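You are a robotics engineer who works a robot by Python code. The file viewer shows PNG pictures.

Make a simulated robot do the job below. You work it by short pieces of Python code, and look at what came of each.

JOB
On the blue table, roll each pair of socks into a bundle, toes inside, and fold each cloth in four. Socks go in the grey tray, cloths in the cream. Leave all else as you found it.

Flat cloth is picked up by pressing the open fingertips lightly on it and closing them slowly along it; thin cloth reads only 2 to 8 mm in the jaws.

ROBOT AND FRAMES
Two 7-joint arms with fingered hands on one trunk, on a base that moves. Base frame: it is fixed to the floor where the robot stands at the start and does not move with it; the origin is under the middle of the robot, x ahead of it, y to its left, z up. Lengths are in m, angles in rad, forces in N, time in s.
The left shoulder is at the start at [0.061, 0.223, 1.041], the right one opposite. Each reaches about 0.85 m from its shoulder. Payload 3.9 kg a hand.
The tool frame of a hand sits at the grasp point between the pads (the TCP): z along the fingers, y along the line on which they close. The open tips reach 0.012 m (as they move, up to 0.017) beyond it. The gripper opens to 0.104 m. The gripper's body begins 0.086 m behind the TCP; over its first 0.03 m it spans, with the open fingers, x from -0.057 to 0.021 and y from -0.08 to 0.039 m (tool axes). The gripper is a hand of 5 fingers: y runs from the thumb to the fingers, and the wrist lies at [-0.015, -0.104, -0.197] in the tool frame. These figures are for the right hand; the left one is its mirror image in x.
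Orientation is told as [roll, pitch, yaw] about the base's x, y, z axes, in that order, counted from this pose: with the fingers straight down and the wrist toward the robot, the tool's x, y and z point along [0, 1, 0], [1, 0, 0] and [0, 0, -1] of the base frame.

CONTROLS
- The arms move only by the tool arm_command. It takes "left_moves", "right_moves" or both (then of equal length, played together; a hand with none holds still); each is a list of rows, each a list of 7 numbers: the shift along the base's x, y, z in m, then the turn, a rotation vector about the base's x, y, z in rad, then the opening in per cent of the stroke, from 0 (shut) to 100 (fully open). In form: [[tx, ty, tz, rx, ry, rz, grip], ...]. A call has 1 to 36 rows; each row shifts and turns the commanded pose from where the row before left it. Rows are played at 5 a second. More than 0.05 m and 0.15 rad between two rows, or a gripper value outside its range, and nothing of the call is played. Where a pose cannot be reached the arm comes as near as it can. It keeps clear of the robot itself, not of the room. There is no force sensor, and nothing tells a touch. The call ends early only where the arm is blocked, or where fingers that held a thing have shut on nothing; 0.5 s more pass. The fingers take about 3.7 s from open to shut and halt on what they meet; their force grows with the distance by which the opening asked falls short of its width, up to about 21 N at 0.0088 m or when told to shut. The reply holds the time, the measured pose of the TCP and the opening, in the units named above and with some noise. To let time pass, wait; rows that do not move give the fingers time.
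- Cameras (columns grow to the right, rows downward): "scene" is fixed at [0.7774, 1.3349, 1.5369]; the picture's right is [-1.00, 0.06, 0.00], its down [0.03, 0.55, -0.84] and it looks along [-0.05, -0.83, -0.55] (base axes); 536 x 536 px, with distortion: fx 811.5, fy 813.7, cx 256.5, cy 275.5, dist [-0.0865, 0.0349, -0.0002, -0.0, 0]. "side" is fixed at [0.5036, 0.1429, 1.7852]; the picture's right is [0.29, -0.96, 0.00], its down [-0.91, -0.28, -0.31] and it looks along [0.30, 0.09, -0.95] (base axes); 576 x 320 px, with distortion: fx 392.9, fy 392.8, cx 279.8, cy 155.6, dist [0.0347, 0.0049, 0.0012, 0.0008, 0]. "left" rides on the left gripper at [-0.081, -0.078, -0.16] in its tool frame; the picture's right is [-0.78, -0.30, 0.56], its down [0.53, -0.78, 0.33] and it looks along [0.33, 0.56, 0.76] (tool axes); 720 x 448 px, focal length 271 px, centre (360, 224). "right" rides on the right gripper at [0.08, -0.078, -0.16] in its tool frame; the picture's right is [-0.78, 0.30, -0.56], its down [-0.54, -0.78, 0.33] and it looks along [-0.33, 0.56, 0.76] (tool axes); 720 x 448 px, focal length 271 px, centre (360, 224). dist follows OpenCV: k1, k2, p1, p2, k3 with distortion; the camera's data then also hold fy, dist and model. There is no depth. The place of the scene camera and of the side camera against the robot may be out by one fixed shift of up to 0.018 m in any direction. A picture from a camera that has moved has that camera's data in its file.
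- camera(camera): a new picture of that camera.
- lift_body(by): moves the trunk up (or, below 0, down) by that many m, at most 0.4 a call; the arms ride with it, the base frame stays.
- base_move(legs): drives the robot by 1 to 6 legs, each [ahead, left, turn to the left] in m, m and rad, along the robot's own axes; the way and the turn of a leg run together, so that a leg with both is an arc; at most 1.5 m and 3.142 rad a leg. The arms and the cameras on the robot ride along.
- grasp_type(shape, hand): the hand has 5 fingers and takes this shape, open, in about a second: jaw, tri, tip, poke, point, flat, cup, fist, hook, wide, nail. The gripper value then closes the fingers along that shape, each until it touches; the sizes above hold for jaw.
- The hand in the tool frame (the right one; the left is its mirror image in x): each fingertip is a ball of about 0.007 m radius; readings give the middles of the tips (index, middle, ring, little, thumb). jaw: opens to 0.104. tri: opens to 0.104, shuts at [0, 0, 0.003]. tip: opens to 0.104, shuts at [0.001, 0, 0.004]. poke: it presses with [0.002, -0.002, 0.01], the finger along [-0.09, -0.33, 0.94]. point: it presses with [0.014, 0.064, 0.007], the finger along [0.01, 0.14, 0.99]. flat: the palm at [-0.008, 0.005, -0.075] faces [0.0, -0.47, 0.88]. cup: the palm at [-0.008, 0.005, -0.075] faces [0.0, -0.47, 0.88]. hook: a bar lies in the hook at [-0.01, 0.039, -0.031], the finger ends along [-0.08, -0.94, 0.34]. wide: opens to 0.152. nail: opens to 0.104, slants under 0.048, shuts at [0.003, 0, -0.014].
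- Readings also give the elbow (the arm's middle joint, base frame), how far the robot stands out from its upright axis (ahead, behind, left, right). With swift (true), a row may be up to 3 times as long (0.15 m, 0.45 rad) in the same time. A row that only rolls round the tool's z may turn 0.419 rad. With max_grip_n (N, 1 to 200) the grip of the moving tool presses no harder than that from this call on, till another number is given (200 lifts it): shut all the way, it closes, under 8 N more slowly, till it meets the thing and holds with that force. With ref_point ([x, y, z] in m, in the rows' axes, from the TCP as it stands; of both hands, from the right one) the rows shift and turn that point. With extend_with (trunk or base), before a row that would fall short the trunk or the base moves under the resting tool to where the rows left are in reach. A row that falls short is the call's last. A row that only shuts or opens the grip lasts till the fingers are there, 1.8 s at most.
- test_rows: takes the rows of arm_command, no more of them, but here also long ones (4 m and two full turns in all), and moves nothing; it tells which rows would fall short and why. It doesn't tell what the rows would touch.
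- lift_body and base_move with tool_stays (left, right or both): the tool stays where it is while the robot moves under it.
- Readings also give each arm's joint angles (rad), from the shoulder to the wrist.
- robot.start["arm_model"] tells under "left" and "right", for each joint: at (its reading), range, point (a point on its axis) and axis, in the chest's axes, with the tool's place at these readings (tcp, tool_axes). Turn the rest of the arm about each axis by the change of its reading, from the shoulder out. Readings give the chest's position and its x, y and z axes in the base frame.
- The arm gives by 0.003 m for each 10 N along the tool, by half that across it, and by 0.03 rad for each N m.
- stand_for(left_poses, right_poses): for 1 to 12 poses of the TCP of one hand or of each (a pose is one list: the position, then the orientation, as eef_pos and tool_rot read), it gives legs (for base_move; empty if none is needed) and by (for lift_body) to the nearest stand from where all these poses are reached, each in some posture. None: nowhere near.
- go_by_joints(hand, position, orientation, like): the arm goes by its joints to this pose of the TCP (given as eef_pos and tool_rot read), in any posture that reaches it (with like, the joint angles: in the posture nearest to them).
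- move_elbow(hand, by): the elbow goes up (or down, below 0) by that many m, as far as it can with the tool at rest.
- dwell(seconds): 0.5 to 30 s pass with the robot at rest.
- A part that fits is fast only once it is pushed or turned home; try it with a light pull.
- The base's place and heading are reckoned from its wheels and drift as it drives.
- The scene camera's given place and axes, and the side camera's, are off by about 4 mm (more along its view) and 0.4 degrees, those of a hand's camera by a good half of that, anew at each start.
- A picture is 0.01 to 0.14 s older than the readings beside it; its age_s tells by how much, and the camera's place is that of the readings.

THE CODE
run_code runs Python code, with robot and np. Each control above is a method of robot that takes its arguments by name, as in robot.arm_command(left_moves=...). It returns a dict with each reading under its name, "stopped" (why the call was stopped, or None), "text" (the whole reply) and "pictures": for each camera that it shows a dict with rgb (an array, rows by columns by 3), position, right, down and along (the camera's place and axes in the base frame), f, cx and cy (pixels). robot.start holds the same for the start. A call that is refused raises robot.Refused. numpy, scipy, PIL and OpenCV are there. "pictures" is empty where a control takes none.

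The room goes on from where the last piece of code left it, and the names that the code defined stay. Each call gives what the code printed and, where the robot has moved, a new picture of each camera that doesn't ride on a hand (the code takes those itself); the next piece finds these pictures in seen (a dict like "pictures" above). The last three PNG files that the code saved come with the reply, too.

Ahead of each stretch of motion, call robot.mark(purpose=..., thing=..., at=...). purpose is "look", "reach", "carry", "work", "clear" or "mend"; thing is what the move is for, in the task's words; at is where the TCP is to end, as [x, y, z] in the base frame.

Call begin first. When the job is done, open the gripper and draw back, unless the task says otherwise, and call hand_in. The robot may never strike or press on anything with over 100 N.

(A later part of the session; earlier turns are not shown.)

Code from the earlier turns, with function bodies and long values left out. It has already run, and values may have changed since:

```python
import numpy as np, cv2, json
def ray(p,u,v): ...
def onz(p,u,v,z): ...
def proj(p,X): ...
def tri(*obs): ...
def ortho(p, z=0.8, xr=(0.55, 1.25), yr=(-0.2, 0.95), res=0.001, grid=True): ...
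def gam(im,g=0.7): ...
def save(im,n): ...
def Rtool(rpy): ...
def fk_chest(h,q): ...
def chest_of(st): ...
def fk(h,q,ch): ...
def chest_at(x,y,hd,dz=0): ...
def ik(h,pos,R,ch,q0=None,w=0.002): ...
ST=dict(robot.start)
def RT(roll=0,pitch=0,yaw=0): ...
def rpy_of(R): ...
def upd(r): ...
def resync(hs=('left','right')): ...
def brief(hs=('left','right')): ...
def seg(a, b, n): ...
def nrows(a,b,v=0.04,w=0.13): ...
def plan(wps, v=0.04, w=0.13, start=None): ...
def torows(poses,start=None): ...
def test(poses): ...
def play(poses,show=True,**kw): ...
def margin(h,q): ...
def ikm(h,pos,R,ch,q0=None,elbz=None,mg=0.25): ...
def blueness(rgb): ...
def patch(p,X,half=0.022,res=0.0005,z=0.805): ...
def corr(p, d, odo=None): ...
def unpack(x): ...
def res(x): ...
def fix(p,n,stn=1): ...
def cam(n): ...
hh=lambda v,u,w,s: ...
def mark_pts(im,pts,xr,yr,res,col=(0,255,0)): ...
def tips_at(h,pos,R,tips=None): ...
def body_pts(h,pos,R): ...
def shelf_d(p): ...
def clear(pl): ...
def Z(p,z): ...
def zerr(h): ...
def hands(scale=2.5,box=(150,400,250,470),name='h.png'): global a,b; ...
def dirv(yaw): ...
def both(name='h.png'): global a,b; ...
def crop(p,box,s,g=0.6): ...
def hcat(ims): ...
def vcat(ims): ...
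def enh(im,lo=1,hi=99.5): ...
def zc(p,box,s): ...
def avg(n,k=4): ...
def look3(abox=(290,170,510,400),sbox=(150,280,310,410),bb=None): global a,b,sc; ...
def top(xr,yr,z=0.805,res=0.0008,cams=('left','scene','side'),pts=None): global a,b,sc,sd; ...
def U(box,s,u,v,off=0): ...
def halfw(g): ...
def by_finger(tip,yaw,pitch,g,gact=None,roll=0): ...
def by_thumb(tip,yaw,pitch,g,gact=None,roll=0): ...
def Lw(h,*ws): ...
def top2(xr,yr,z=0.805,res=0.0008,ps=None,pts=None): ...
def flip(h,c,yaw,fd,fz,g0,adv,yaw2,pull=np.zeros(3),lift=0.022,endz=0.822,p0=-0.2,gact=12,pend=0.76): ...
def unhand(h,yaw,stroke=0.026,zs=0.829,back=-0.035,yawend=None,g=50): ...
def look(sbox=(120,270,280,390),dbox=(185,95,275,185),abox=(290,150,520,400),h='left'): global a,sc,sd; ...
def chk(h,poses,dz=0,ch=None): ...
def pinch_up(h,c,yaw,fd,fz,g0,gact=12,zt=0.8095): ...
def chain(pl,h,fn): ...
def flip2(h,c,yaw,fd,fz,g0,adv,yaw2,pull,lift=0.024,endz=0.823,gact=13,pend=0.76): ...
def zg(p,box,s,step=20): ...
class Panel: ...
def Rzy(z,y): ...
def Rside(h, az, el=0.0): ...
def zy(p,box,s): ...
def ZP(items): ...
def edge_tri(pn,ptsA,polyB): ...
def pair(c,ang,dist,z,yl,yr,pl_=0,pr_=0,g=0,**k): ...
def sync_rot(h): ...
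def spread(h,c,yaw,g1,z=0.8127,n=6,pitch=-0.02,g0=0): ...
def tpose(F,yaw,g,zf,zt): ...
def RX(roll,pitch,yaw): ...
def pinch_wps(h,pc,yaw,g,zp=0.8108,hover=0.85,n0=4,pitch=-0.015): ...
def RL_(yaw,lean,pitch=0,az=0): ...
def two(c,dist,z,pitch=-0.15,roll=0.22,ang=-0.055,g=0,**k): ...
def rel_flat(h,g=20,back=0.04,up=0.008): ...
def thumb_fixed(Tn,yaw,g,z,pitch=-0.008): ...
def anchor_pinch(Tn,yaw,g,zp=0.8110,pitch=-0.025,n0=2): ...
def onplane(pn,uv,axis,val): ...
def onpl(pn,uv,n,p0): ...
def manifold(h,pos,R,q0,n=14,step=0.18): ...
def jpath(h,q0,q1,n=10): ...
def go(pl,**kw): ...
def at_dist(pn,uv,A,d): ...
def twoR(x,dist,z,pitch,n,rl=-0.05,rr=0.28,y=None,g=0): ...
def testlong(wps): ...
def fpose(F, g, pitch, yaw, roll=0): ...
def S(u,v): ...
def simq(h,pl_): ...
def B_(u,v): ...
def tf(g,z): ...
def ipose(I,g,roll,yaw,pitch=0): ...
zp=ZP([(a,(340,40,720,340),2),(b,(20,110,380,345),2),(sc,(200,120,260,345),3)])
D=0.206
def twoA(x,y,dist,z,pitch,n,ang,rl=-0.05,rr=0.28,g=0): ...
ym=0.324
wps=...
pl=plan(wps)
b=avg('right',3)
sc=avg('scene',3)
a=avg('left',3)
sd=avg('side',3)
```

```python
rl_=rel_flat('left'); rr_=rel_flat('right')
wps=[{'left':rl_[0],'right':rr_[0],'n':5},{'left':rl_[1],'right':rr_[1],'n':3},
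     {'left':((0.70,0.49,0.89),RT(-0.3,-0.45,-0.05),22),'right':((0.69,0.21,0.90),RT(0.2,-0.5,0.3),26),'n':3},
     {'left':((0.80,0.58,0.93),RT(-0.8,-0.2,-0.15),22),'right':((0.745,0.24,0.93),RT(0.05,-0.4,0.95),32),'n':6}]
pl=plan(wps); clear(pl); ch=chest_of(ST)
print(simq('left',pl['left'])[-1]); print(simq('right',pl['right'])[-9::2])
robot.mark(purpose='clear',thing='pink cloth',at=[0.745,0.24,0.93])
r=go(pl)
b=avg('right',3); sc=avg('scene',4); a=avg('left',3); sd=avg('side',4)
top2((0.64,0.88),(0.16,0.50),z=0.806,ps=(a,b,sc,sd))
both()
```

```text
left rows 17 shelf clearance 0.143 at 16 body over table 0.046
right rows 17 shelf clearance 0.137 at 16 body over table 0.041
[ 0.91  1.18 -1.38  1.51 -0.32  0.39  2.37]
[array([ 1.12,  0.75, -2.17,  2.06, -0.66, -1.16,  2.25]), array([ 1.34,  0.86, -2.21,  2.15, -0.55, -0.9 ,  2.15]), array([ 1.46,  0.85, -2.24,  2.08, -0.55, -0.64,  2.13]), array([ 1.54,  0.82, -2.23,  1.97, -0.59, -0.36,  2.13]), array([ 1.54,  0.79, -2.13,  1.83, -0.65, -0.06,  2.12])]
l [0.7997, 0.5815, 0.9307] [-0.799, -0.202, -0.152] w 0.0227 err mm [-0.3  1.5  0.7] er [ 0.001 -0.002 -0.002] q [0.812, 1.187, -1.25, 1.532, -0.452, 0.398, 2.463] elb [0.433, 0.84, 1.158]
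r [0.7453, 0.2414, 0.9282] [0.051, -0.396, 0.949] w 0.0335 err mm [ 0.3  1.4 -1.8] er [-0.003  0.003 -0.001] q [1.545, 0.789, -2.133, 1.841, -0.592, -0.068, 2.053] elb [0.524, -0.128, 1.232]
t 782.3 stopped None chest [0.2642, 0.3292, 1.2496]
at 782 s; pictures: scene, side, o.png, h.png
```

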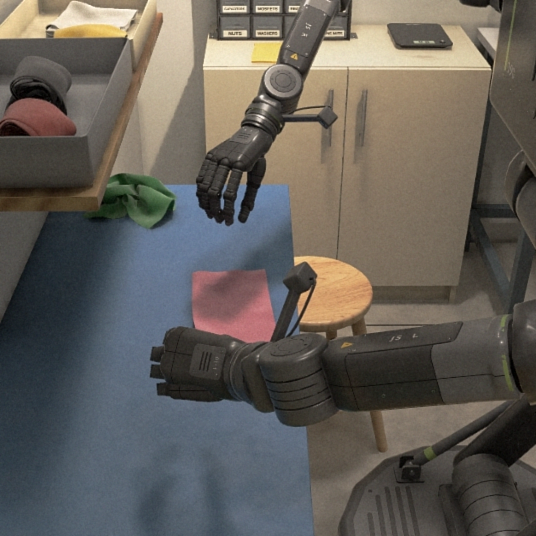

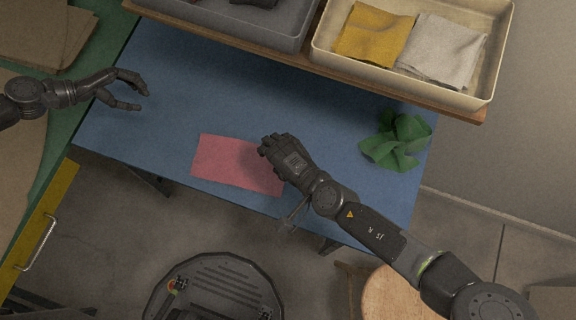

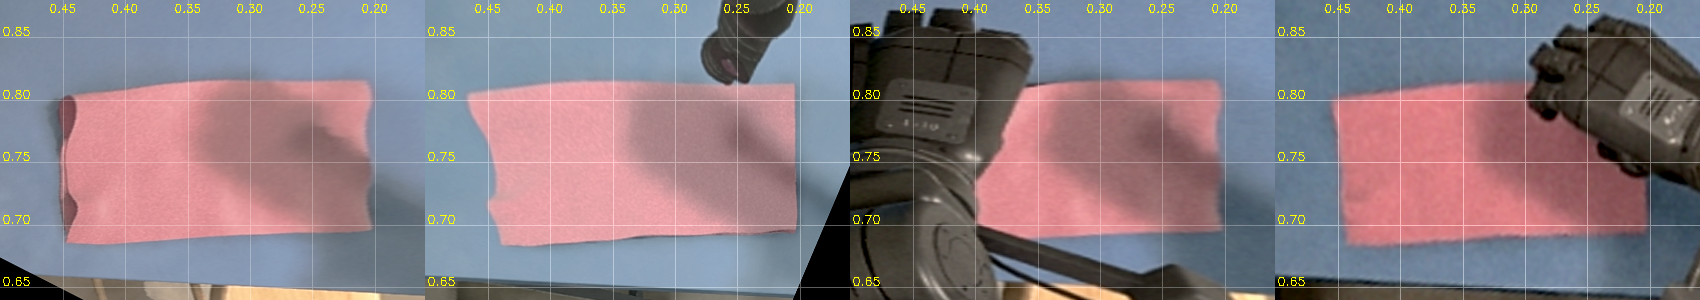

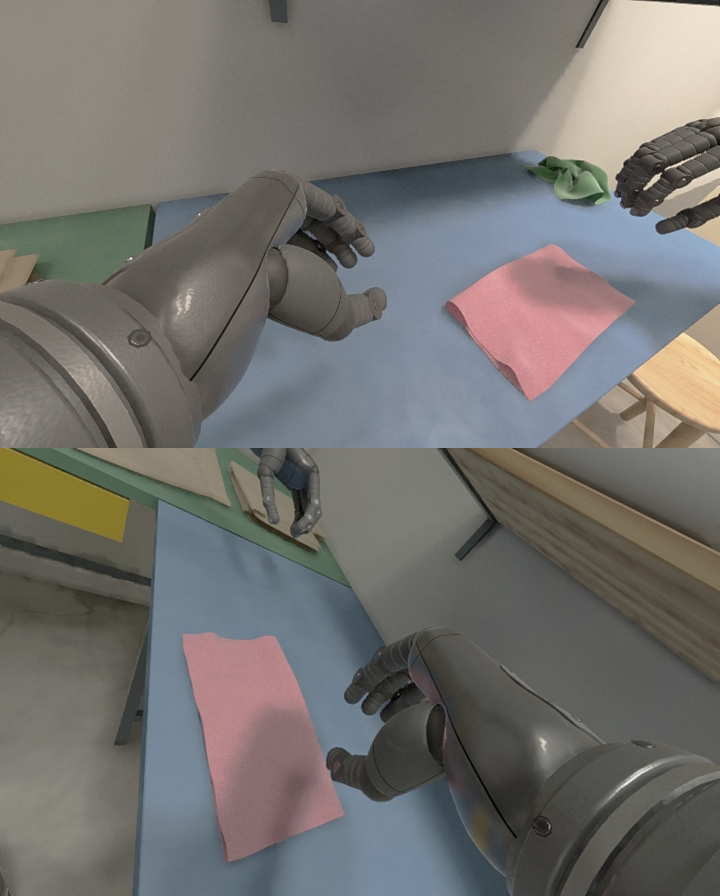

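```python
yw=1.61; mid=np.array([0.749,0.325,0]); Tn=(mid-dirv(yw)*halfw(36))[:2]
ap=anchor_pinch(Tn,yw,36,n0=2)
pe=thumb_fixed(Tn,yw,0,0.811,-0.025)[0]
wps=Lw('right',((( 0.75,0.305,0.875),RT(0,-0.15,1.45),36),5))+ap+Lw('right',(((pe[0],pe[1]+0.004,0.85),RT(0,-0.04,yw),0),3))
pl=plan(wps); clear(pl); ch=chest_of(ST)
print(simq('right',pl['right'])[::4])
robot.mark(purpose='reach',thing='pink cloth middle',at=list(pe))
r=go(pl)
b=avg('right',3); sc=avg('scene',3); a=avg('left',3); sd=avg('side',3)
zp=ZP([(a,(420,170,660,410),3),(b,(170,150,480,448),3)])
```

```text
right rows 25 shelf clearance 0.070 at 24 body over table 0.033
[array([ 1.54,  0.72, -2.13,  1.77, -0.61,  0.03,  2.04]), array([ 1.5 ,  0.42, -2.1 ,  1.43, -0.65,  0.42,  1.93]), array([ 1.4 ,  0.23, -2.12,  1.18, -0.68,  0.56,  1.84]), array([ 1.39,  0.24, -2.12,  1.17, -0.68,  0.57,  1.82]), array([ 1.39,  0.26, -2.12,  1.18, -0.68,  0.57,  1.81]), array([ 1.39,  0.27, -2.12,  1.19, -0.68,  0.58,  1.8 ]), array([ 1.48,  0.3 , -2.12,  1.28, -0.68,  0.58,  1.86])]
r [0.7507, 0.3113, 0.8484] [0.0, -0.04, 1.614] w 0.0081 err mm [ 1.   0.8 -1.6] er [0.    0.    0.004] q [1.478, 0.305, -2.129, 1.286, -0.667, 0.572, 1.847] elb [0.603, 0.007, 1.209]
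t 787.8 stopped None chest [0.2648, 0.3302, 1.2495]
at 788 s; pictures: scene, side, h.png
```

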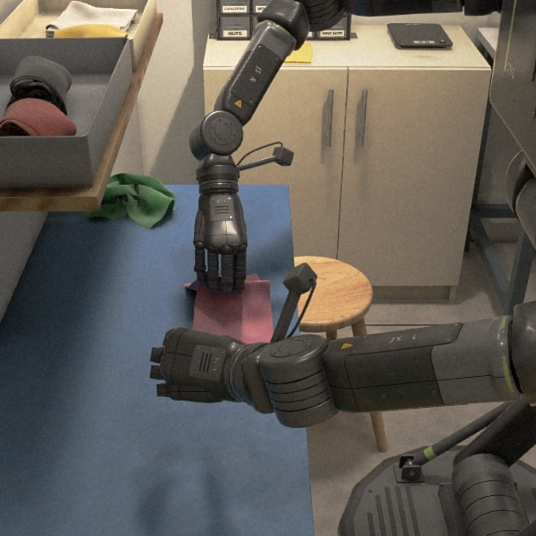

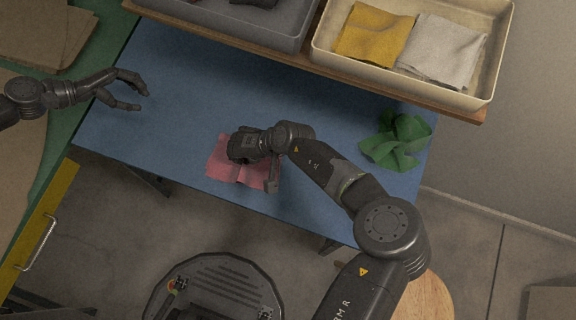

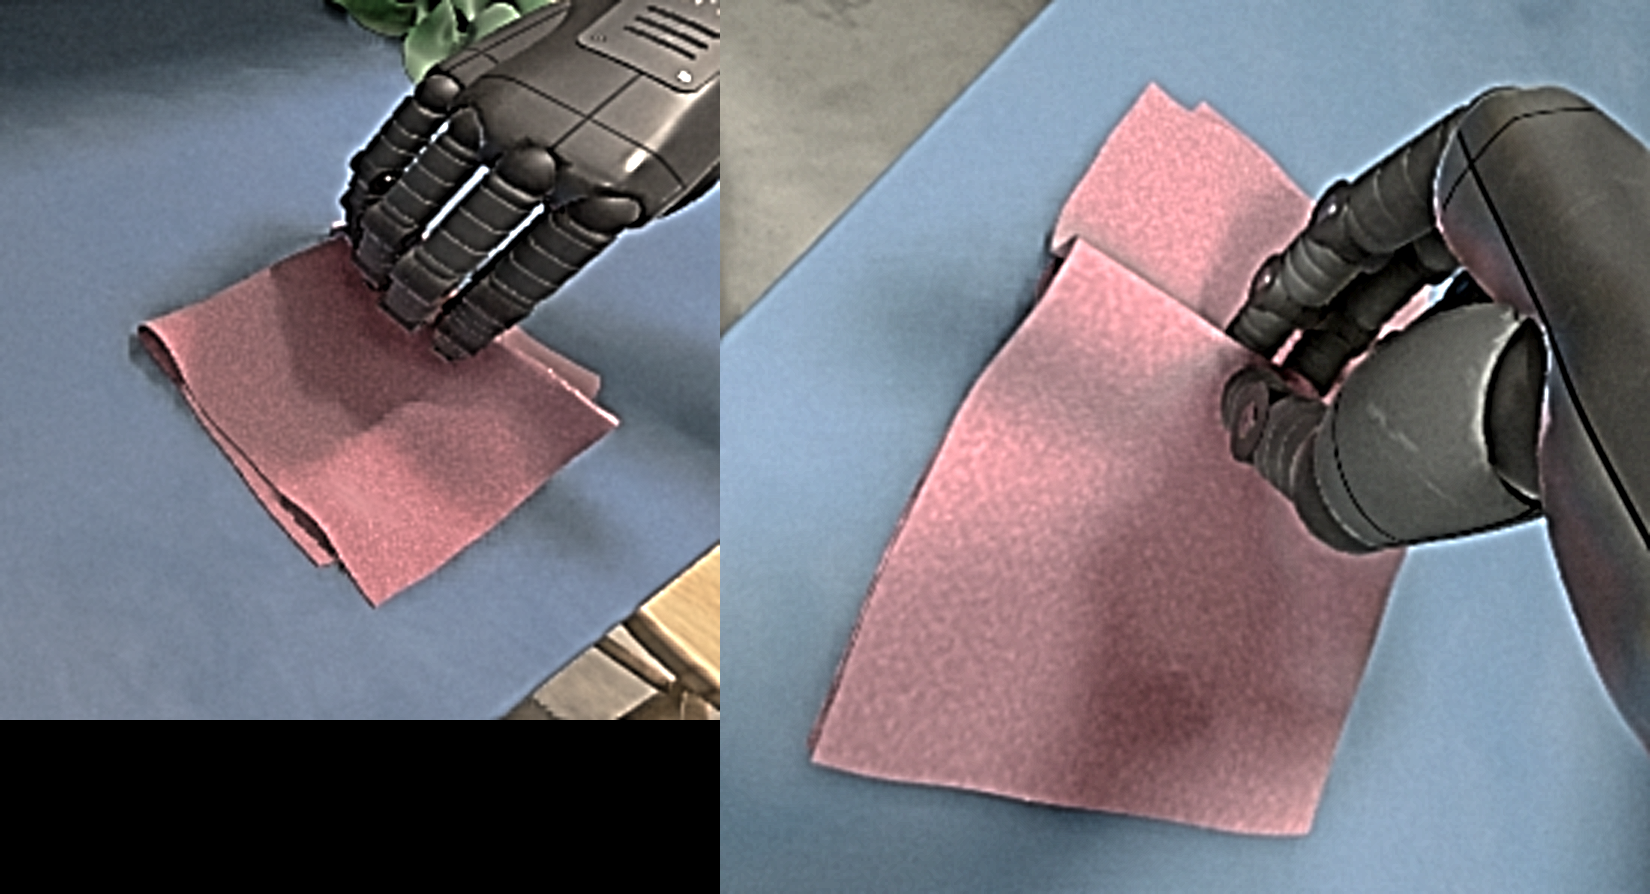

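```python
wps=Lw('right',(((0.751,0.312,0.92),RT(0,-0.12,1.55),0),3),(((0.755,0.30,0.985),RT(0,-0.38,1.15),0),4),(((0.76,0.27,1.05),RT(0,-0.38,0.6),0),4),(((0.77,0.22,1.12),RT(0,-0.16,-0.02),0),5))
pl=plan(wps); clear(pl); ch=chest_of(ST)
print(simq('right',pl['right'])[::2])
robot.mark(purpose='carry',thing='pink cloth',at=[0.77,0.22,1.12])
r=go(pl)
for i in range(5): cam('right')
b=avg('right',3); sc=avg('scene',3); a=avg('left',3); sd=avg('side',3)
zp=ZP([(b,(220,200,440,380),3),(sc,(180,70,270,210),5)])
```

```text
right rows 18 shelf clearance 0.048 at 2 body over table 0.096
[array([ 1.52,  0.34, -2.12,  1.34, -0.65,  0.56,  1.88]), array([ 1.6 ,  0.4 , -2.1 ,  1.44, -0.63,  0.55,  1.93]), array([ 1.66,  0.53, -2.11,  1.62, -0.6 ,  0.32,  2.03]), array([ 1.71,  0.62, -2.15,  1.79, -0.56,  0.07,  2.1 ]), array([ 1.91,  0.59, -2.32,  1.94, -0.18, -0.22,  1.97]), array([ 1.99,  0.6 , -2.32,  2.07,  0.14, -0.47,  1.82]), array([ 2.09,  0.56, -2.32,  2.13,  0.39, -0.66,  1.83]), array([ 2.2 ,  0.51, -2.32,  2.13,  0.68, -0.78,  1.82]), array([ 2.3 ,  0.44, -2.31,  2.09,  0.98, -0.87,  1.8 ])]
r [0.7697, 0.2207, 1.1185] [0.002, -0.159, -0.019] w 0.007 err mm [-0.3  0.7 -1.5] er [0.002 0.001 0.001] q [2.353, 0.407, -2.323, 2.059, 1.117, -0.906, 1.801] elb [0.515, -0.023, 1.456]
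t 793.2 stopped None chest [0.2641, 0.3299, 1.2503]
at 794 s; pictures: scene, side, h.png
```

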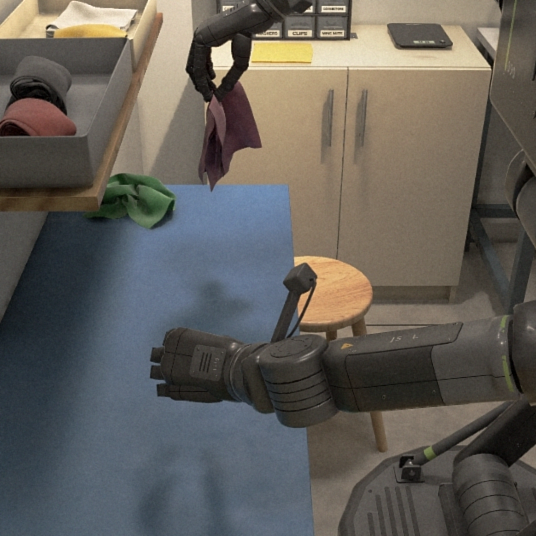

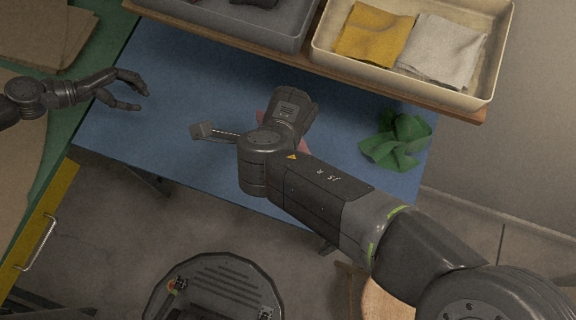

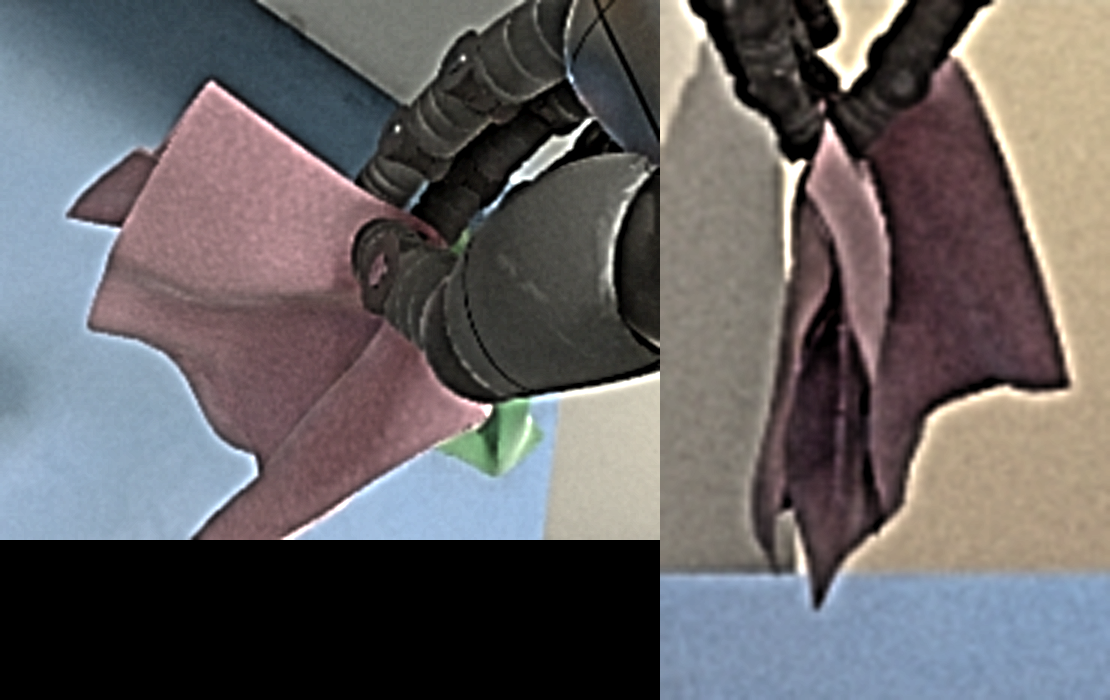

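```python
b=avg('right',4); sc=avg('scene',5); a=avg('left',3); sd=avg('side',3)
zp=ZP([(b,(220,210,420,420),4),(sc,(190,70,275,200),6)])
save(gam(a['rgb']),'l.png')
```

```text
at 794 s; pictures: h.png, l.png
```

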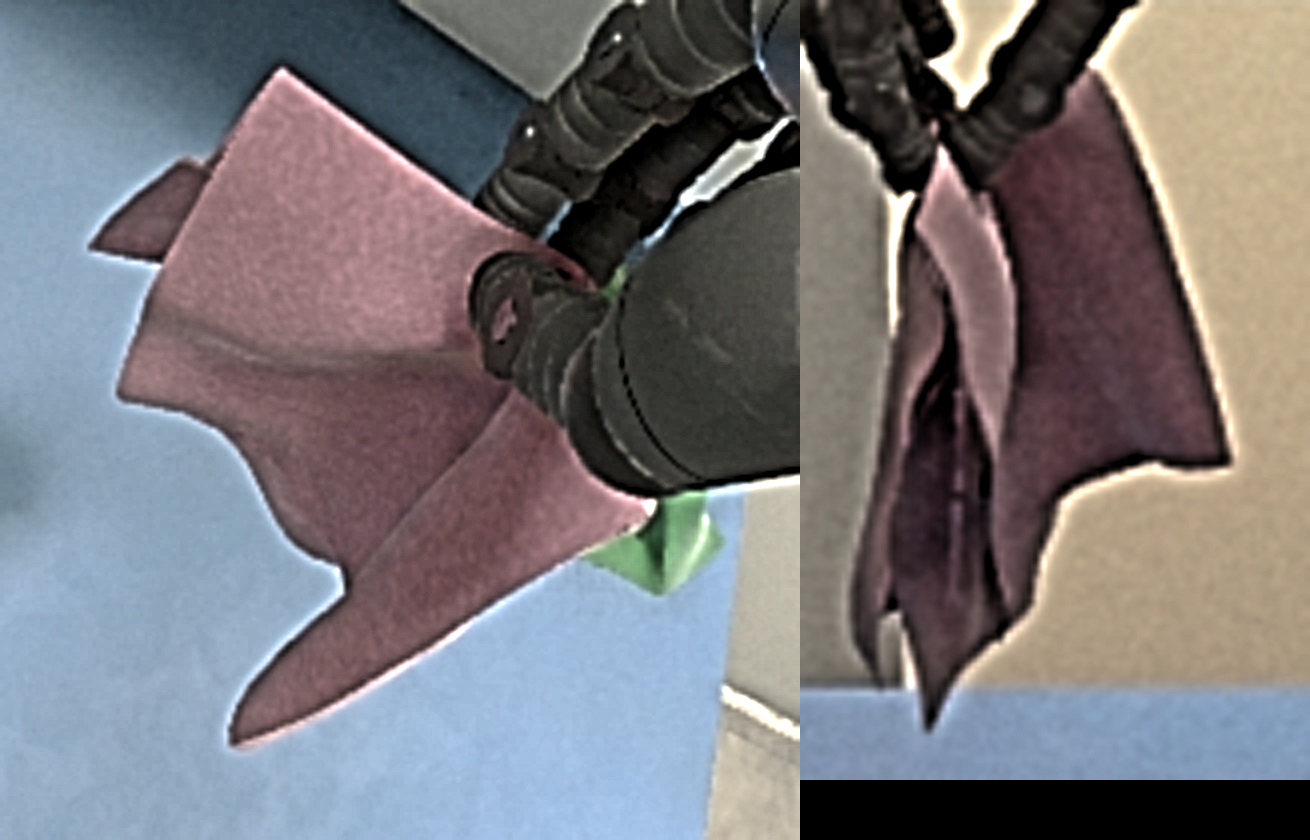

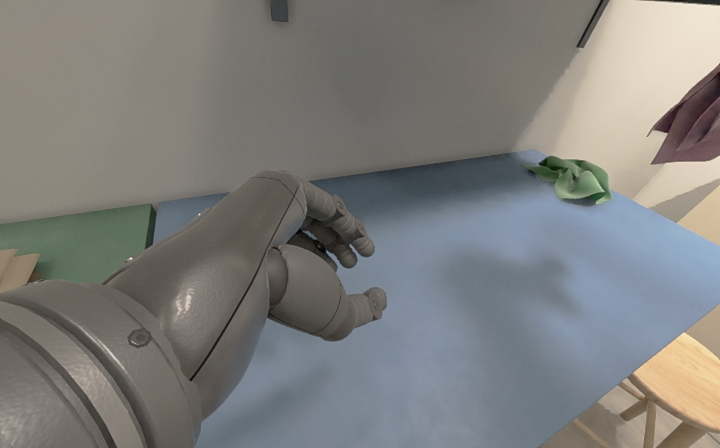

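```python
print('near bottom right',zp.tri((232,745),(1232,465)))
print('top right',zp.tri((655,510),(1095,70)))
print('top left',zp.tri((280,66),(918,222)))
print('near bottom left',zp.tri((118,397),(1005,600)), zp.tri((118,397),(1010,625)))
print('far bottom left',zp.tri((88,248),(930,733)))
print('far2',zp.tri((190,160),(880,688)))
save(zy(a,(635,50,720,175),7),'l.png')
```

```text
near bottom right (array([0.7019, 0.2093, 1.0276]), [0.0, 0.0])
top right (array([0.7358, 0.193 , 1.1264]), [0.0013, 0.0013])
top left (array([0.7785, 0.2765, 1.1203]), [0.0002, 0.0002])
near bottom left (array([0.7588, 0.2561, 1.0137]), [0.0015, 0.0015]) (array([0.7592, 0.2553, 1.0072]), [0.0002, 0.0002])
far bottom left (array([0.7859, 0.2778, 0.9936]), [0.0074, 0.0074])
far2 (array([0.8036, 0.271 , 1.0084]), [0.0152, 0.0152])
at 794 s; pictures: l.png
```

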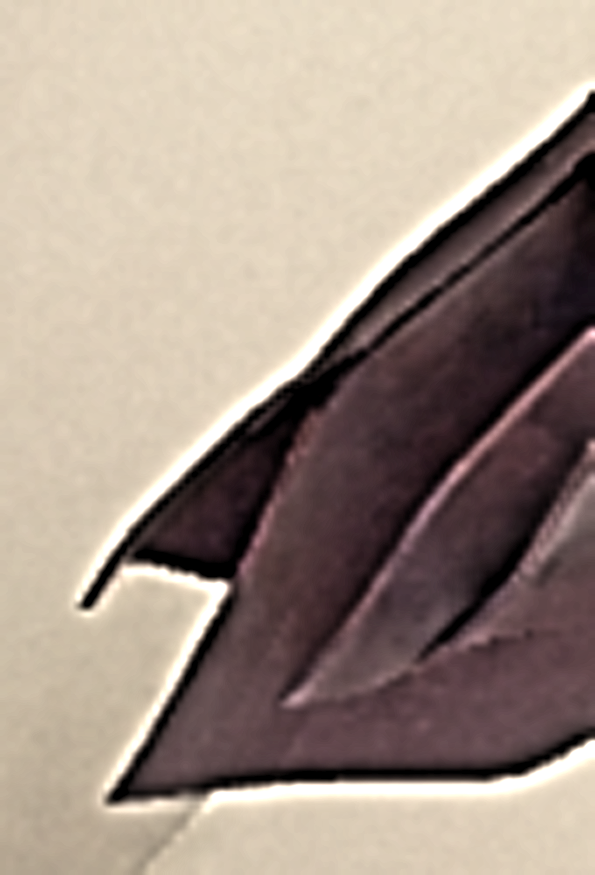

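```python
yy=0.115
wps=Lw('right',(((0.78,0.16,1.22),RT(0,-0.16,0.15),0),3),
 (((0.81,yy+0.005,1.295),RT(0,-0.16,0.3),0),3),
 (((0.845,yy,1.305),RT(0,-0.14,0.32),0),2),
 (((0.895,yy,1.29),RT(0,-0.12,0.25),0),3),
 (((0.932,yy,1.262),RT(0,-0.12,0.1),0),3),
 (((0.965,yy,1.228),RT(0,-0.14,-0.03),0),3),
 (((0.995,yy,1.206),RT(0,-0.18,-0.05),0),3),
 (((1.018,yy,1.194),RT(0,-0.22,-0.05),0),3))
pl=plan(wps); ch=chest_of(ST); print(simq('right',pl['right'])[::4])
robot.mark(purpose='carry',thing='pink cloth',at=[1.018,yy,1.194])
r=go(pl)
b=avg('right',3); sd=avg('side',3); sc=avg('scene',3)
zp=ZP([(b,(150,100,560,448),2),(sd,(320,0,460,115),5)])
save(zy(sc,(20,0,170,60),6),'g.png')
```

```text
[array([ 2.42,  0.5 , -2.32,  2.04,  1.22, -0.86,  1.59]), array([ 2.5 ,  0.74, -2.19,  1.77,  1.73, -0.86,  0.7 ]), array([ 2.36,  0.64, -2.09,  1.4 ,  1.92, -0.94,  0.35]), array([ 2.25,  0.49, -2.14,  1.19,  1.89, -0.91,  0.44]), array([ 2.16,  0.37, -2.23,  1.05,  1.8 , -0.84,  0.65]), array([ 2.05,  0.3 , -2.23,  0.91,  1.77, -0.76,  0.65])]
r [1.0184, 0.1159, 1.1928] [0.002, -0.223, -0.047] w 0.007 err mm [ 0.4  0.9 -1.2] er [ 0.002 -0.003  0.003] q [1.979, 0.309, -2.117, 0.867, 1.644, -0.766, 0.658] elb [0.584, 0.006, 1.366]
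t 799.0 stopped None chest [0.2651, 0.3297, 1.2502]
at 799 s; pictures: scene, side, h.png, g.png
```

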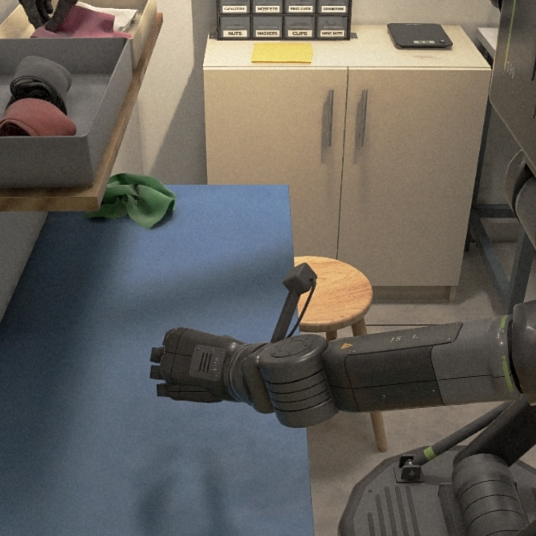

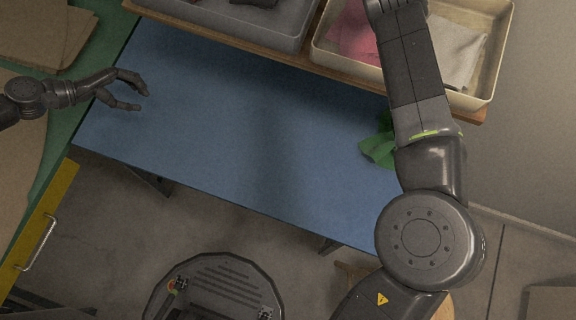

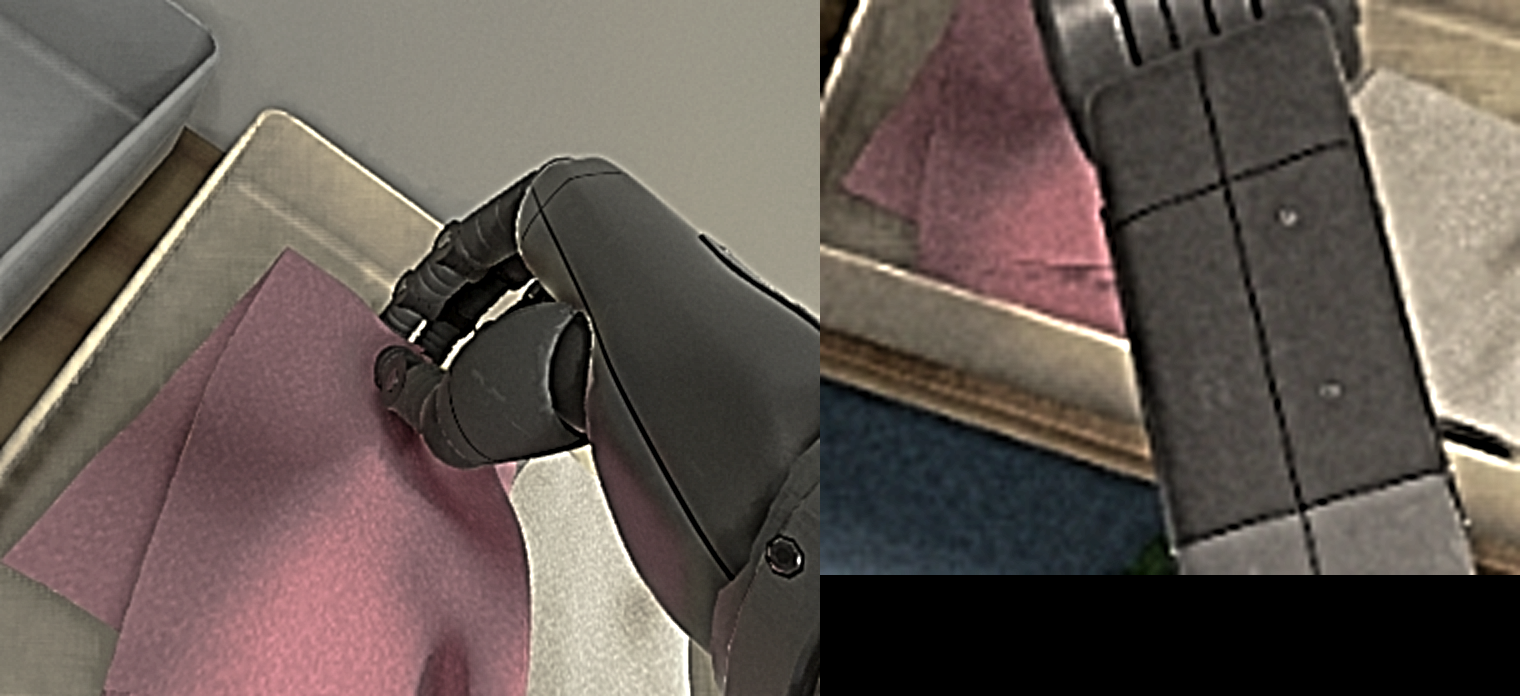

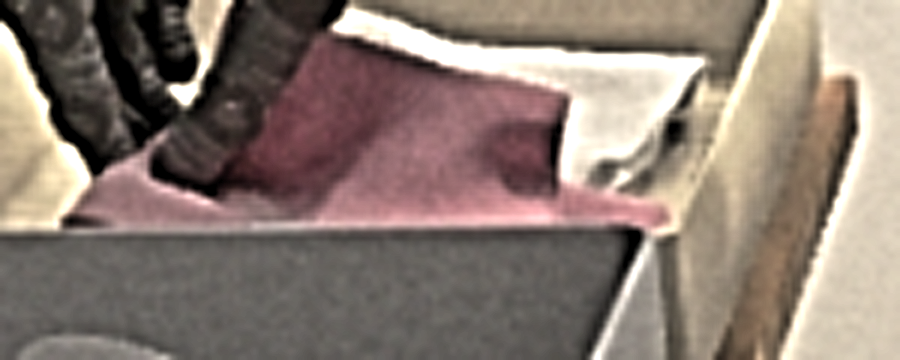

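```python
b=avg('right',5); sd=avg('side',6)
top2((0.85,1.09),(-0.02,0.22),z=1.175,res=0.0004,ps=(b,sd))
save(zy(b,(100,150,520,448),3),'h.png')
```

```text
at 799 s; pictures: o.png, h.png
```

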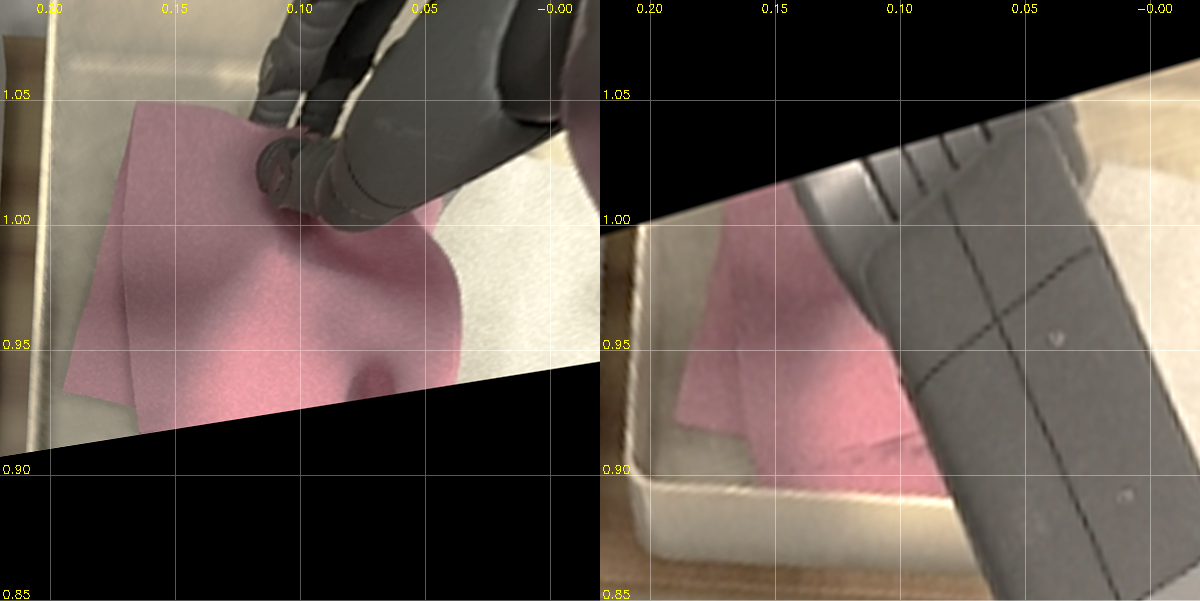

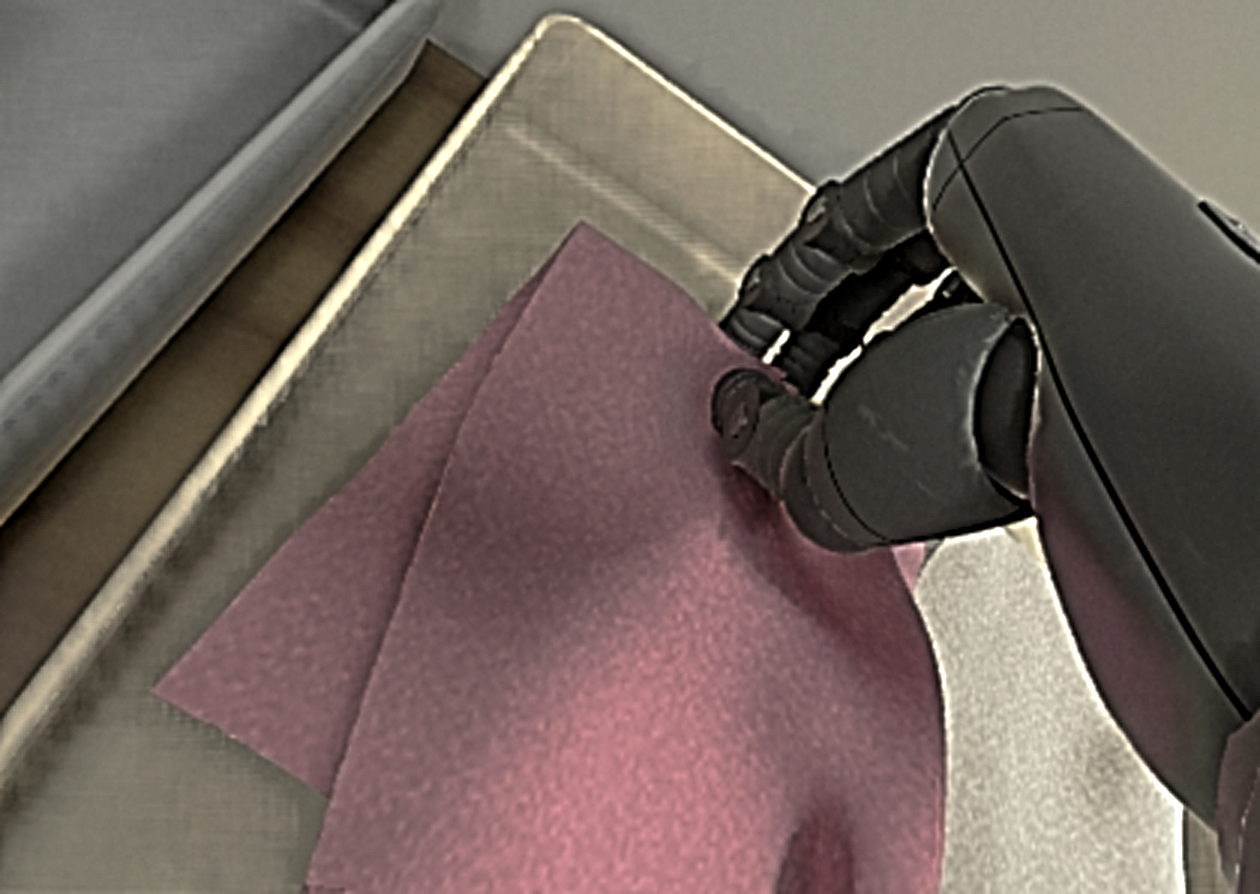

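```python
print(ST['right_fingertips'])
Rr=RT(0,-0.16,-0.08)
wps=Lw('right',(((1.024,yy,1.186),Rr,0),2),(((1.031,yy,1.187),Rr,18),4))
robot.mark(purpose='carry',thing='pink cloth',at=[1.031,yy,1.187])
r=go(plan(wps))
b=avg('right',4); sd=avg('side',4); sc=avg('scene',4)
top2((0.85,1.09),(-0.02,0.22),z=1.175,res=0.0004,ps=(b,sd))
save(zy(b,(100,150,520,448),3),'h.png'); save(zy(sc,(20,0,170,60),6),'g.png')
```

```text
[[0.0062, 0.0089, 0.003], [-0.0106, 0.0082, 0.0032], [-0.0281, 0.0053, 0.0005], [-0.0431, 0.0072, -0.0125], [0.0011, -0.0055, 0.0012]]
r [1.0308, 0.1159, 1.1855] [-0.002, -0.161, -0.077] w 0.0192 err mm [-0.2  0.9 -1.5] er [-0.002 -0.001  0.003] q [1.902, 0.211, -2.056, 0.63, 1.73, -0.862, 0.504] elb [0.599, 0.037, 1.346]
t 800.6 stopped None chest [0.2653, 0.3298, 1.2502]
at 801 s; pictures: scene, side, o.png, h.png, g.png
```

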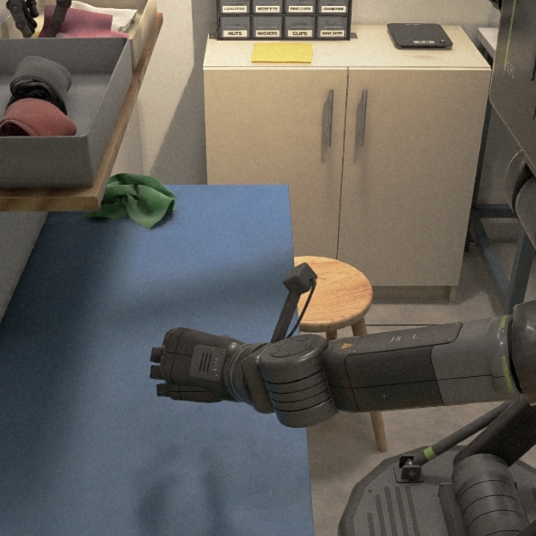

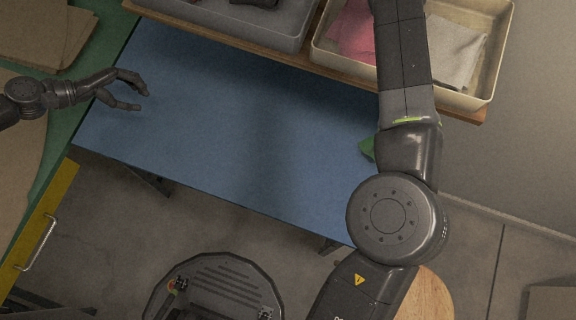

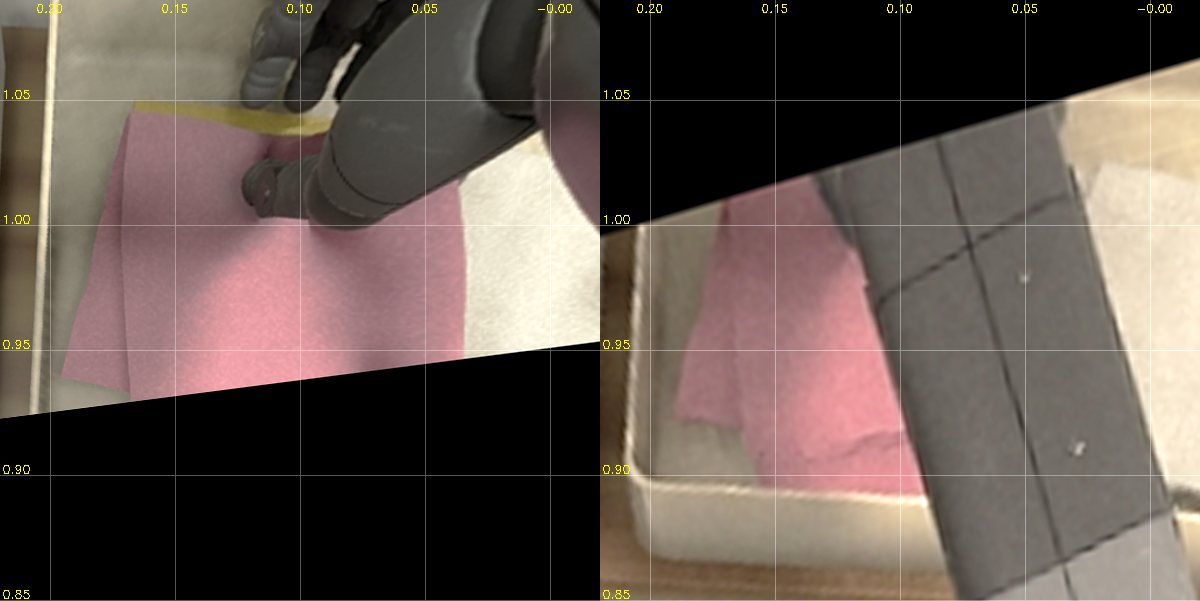

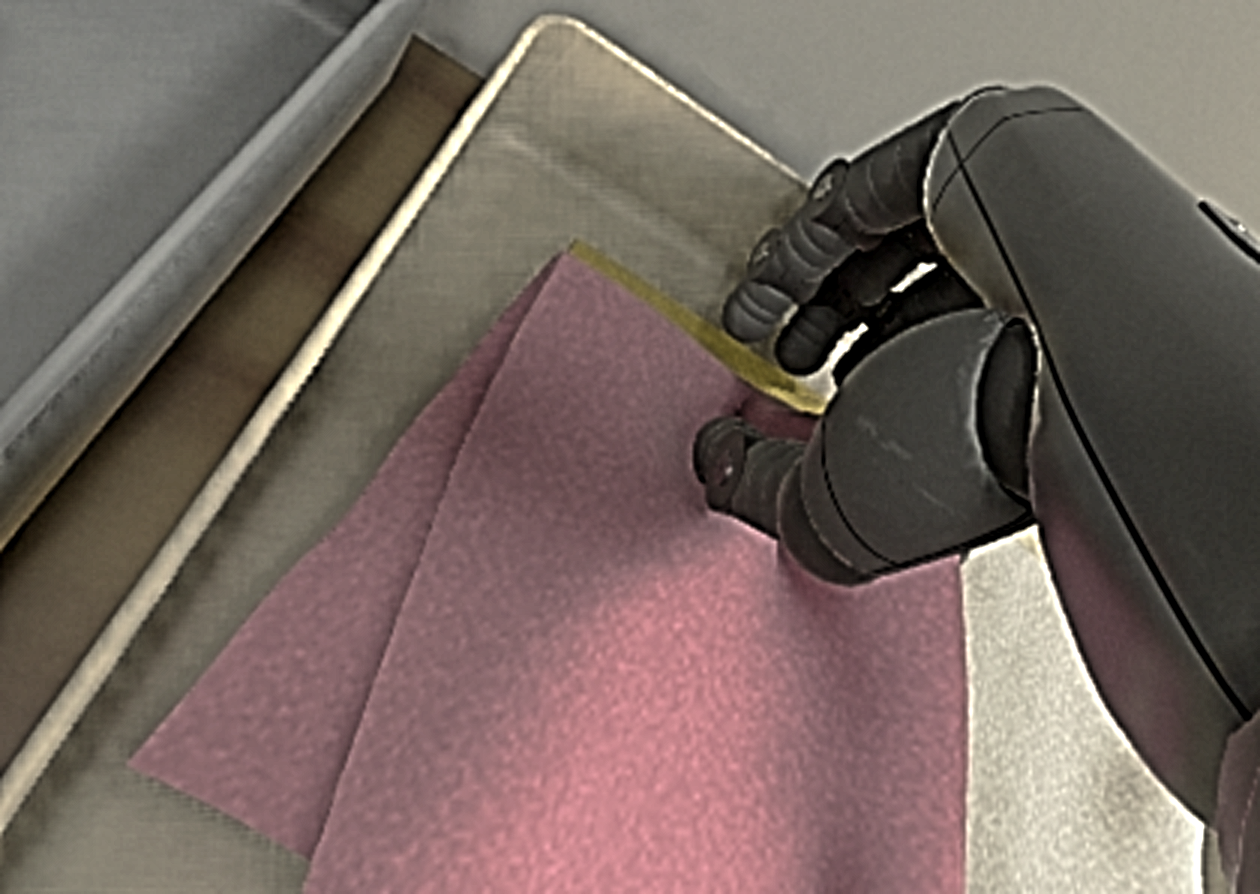

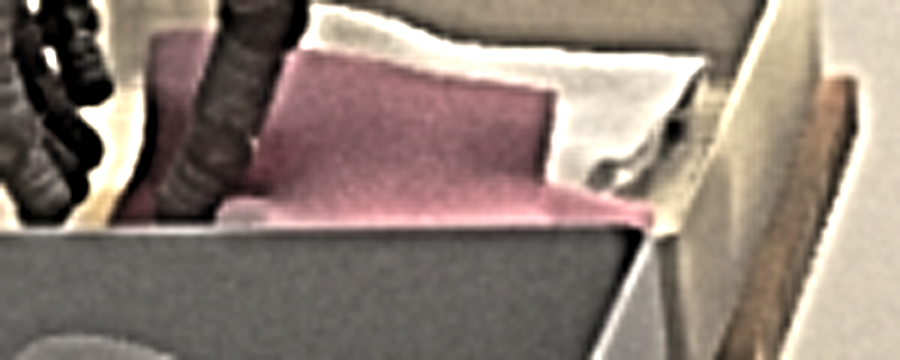

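```python
wps=Lw('right',(((1.028,yy,1.203),RT(0,-0.22,-0.08),22),2),(((1.0,0.09,1.25),RT(0,-0.25,-0.05),24),2),(((0.91,0.0,1.275),RT(0,-0.2,0.0),26),4))
robot.mark(purpose='clear',thing='pink cloth',at=[0.91,0.0,1.275])
r=go(plan(wps))
b=avg('right',5); sd=avg('side',8); sc=avg('scene',5)
top2((0.85,1.09),(-0.02,0.22),z=1.178,res=0.0004,ps=(b,sd))
save(zy(b,(100,80,400,330),4),'h.png'); save(zy(sc,(20,0,170,60),6),'g.png')
```

```text
r [0.9101, 0.0004, 1.2741] [0.0, -0.199, 0.007] w 0.027 err mm [ 0.1  0.4 -0.9] er [-0.     0.001  0.007] q [2.272, 0.738, -2.115, 1.29, 1.691, -0.904, 0.494] elb [0.483, -0.114, 1.406]
t 802.7 stopped None chest [0.2644, 0.3287, 1.2506]
at 803 s; pictures: scene, side, o.png, h.png, g.png
```

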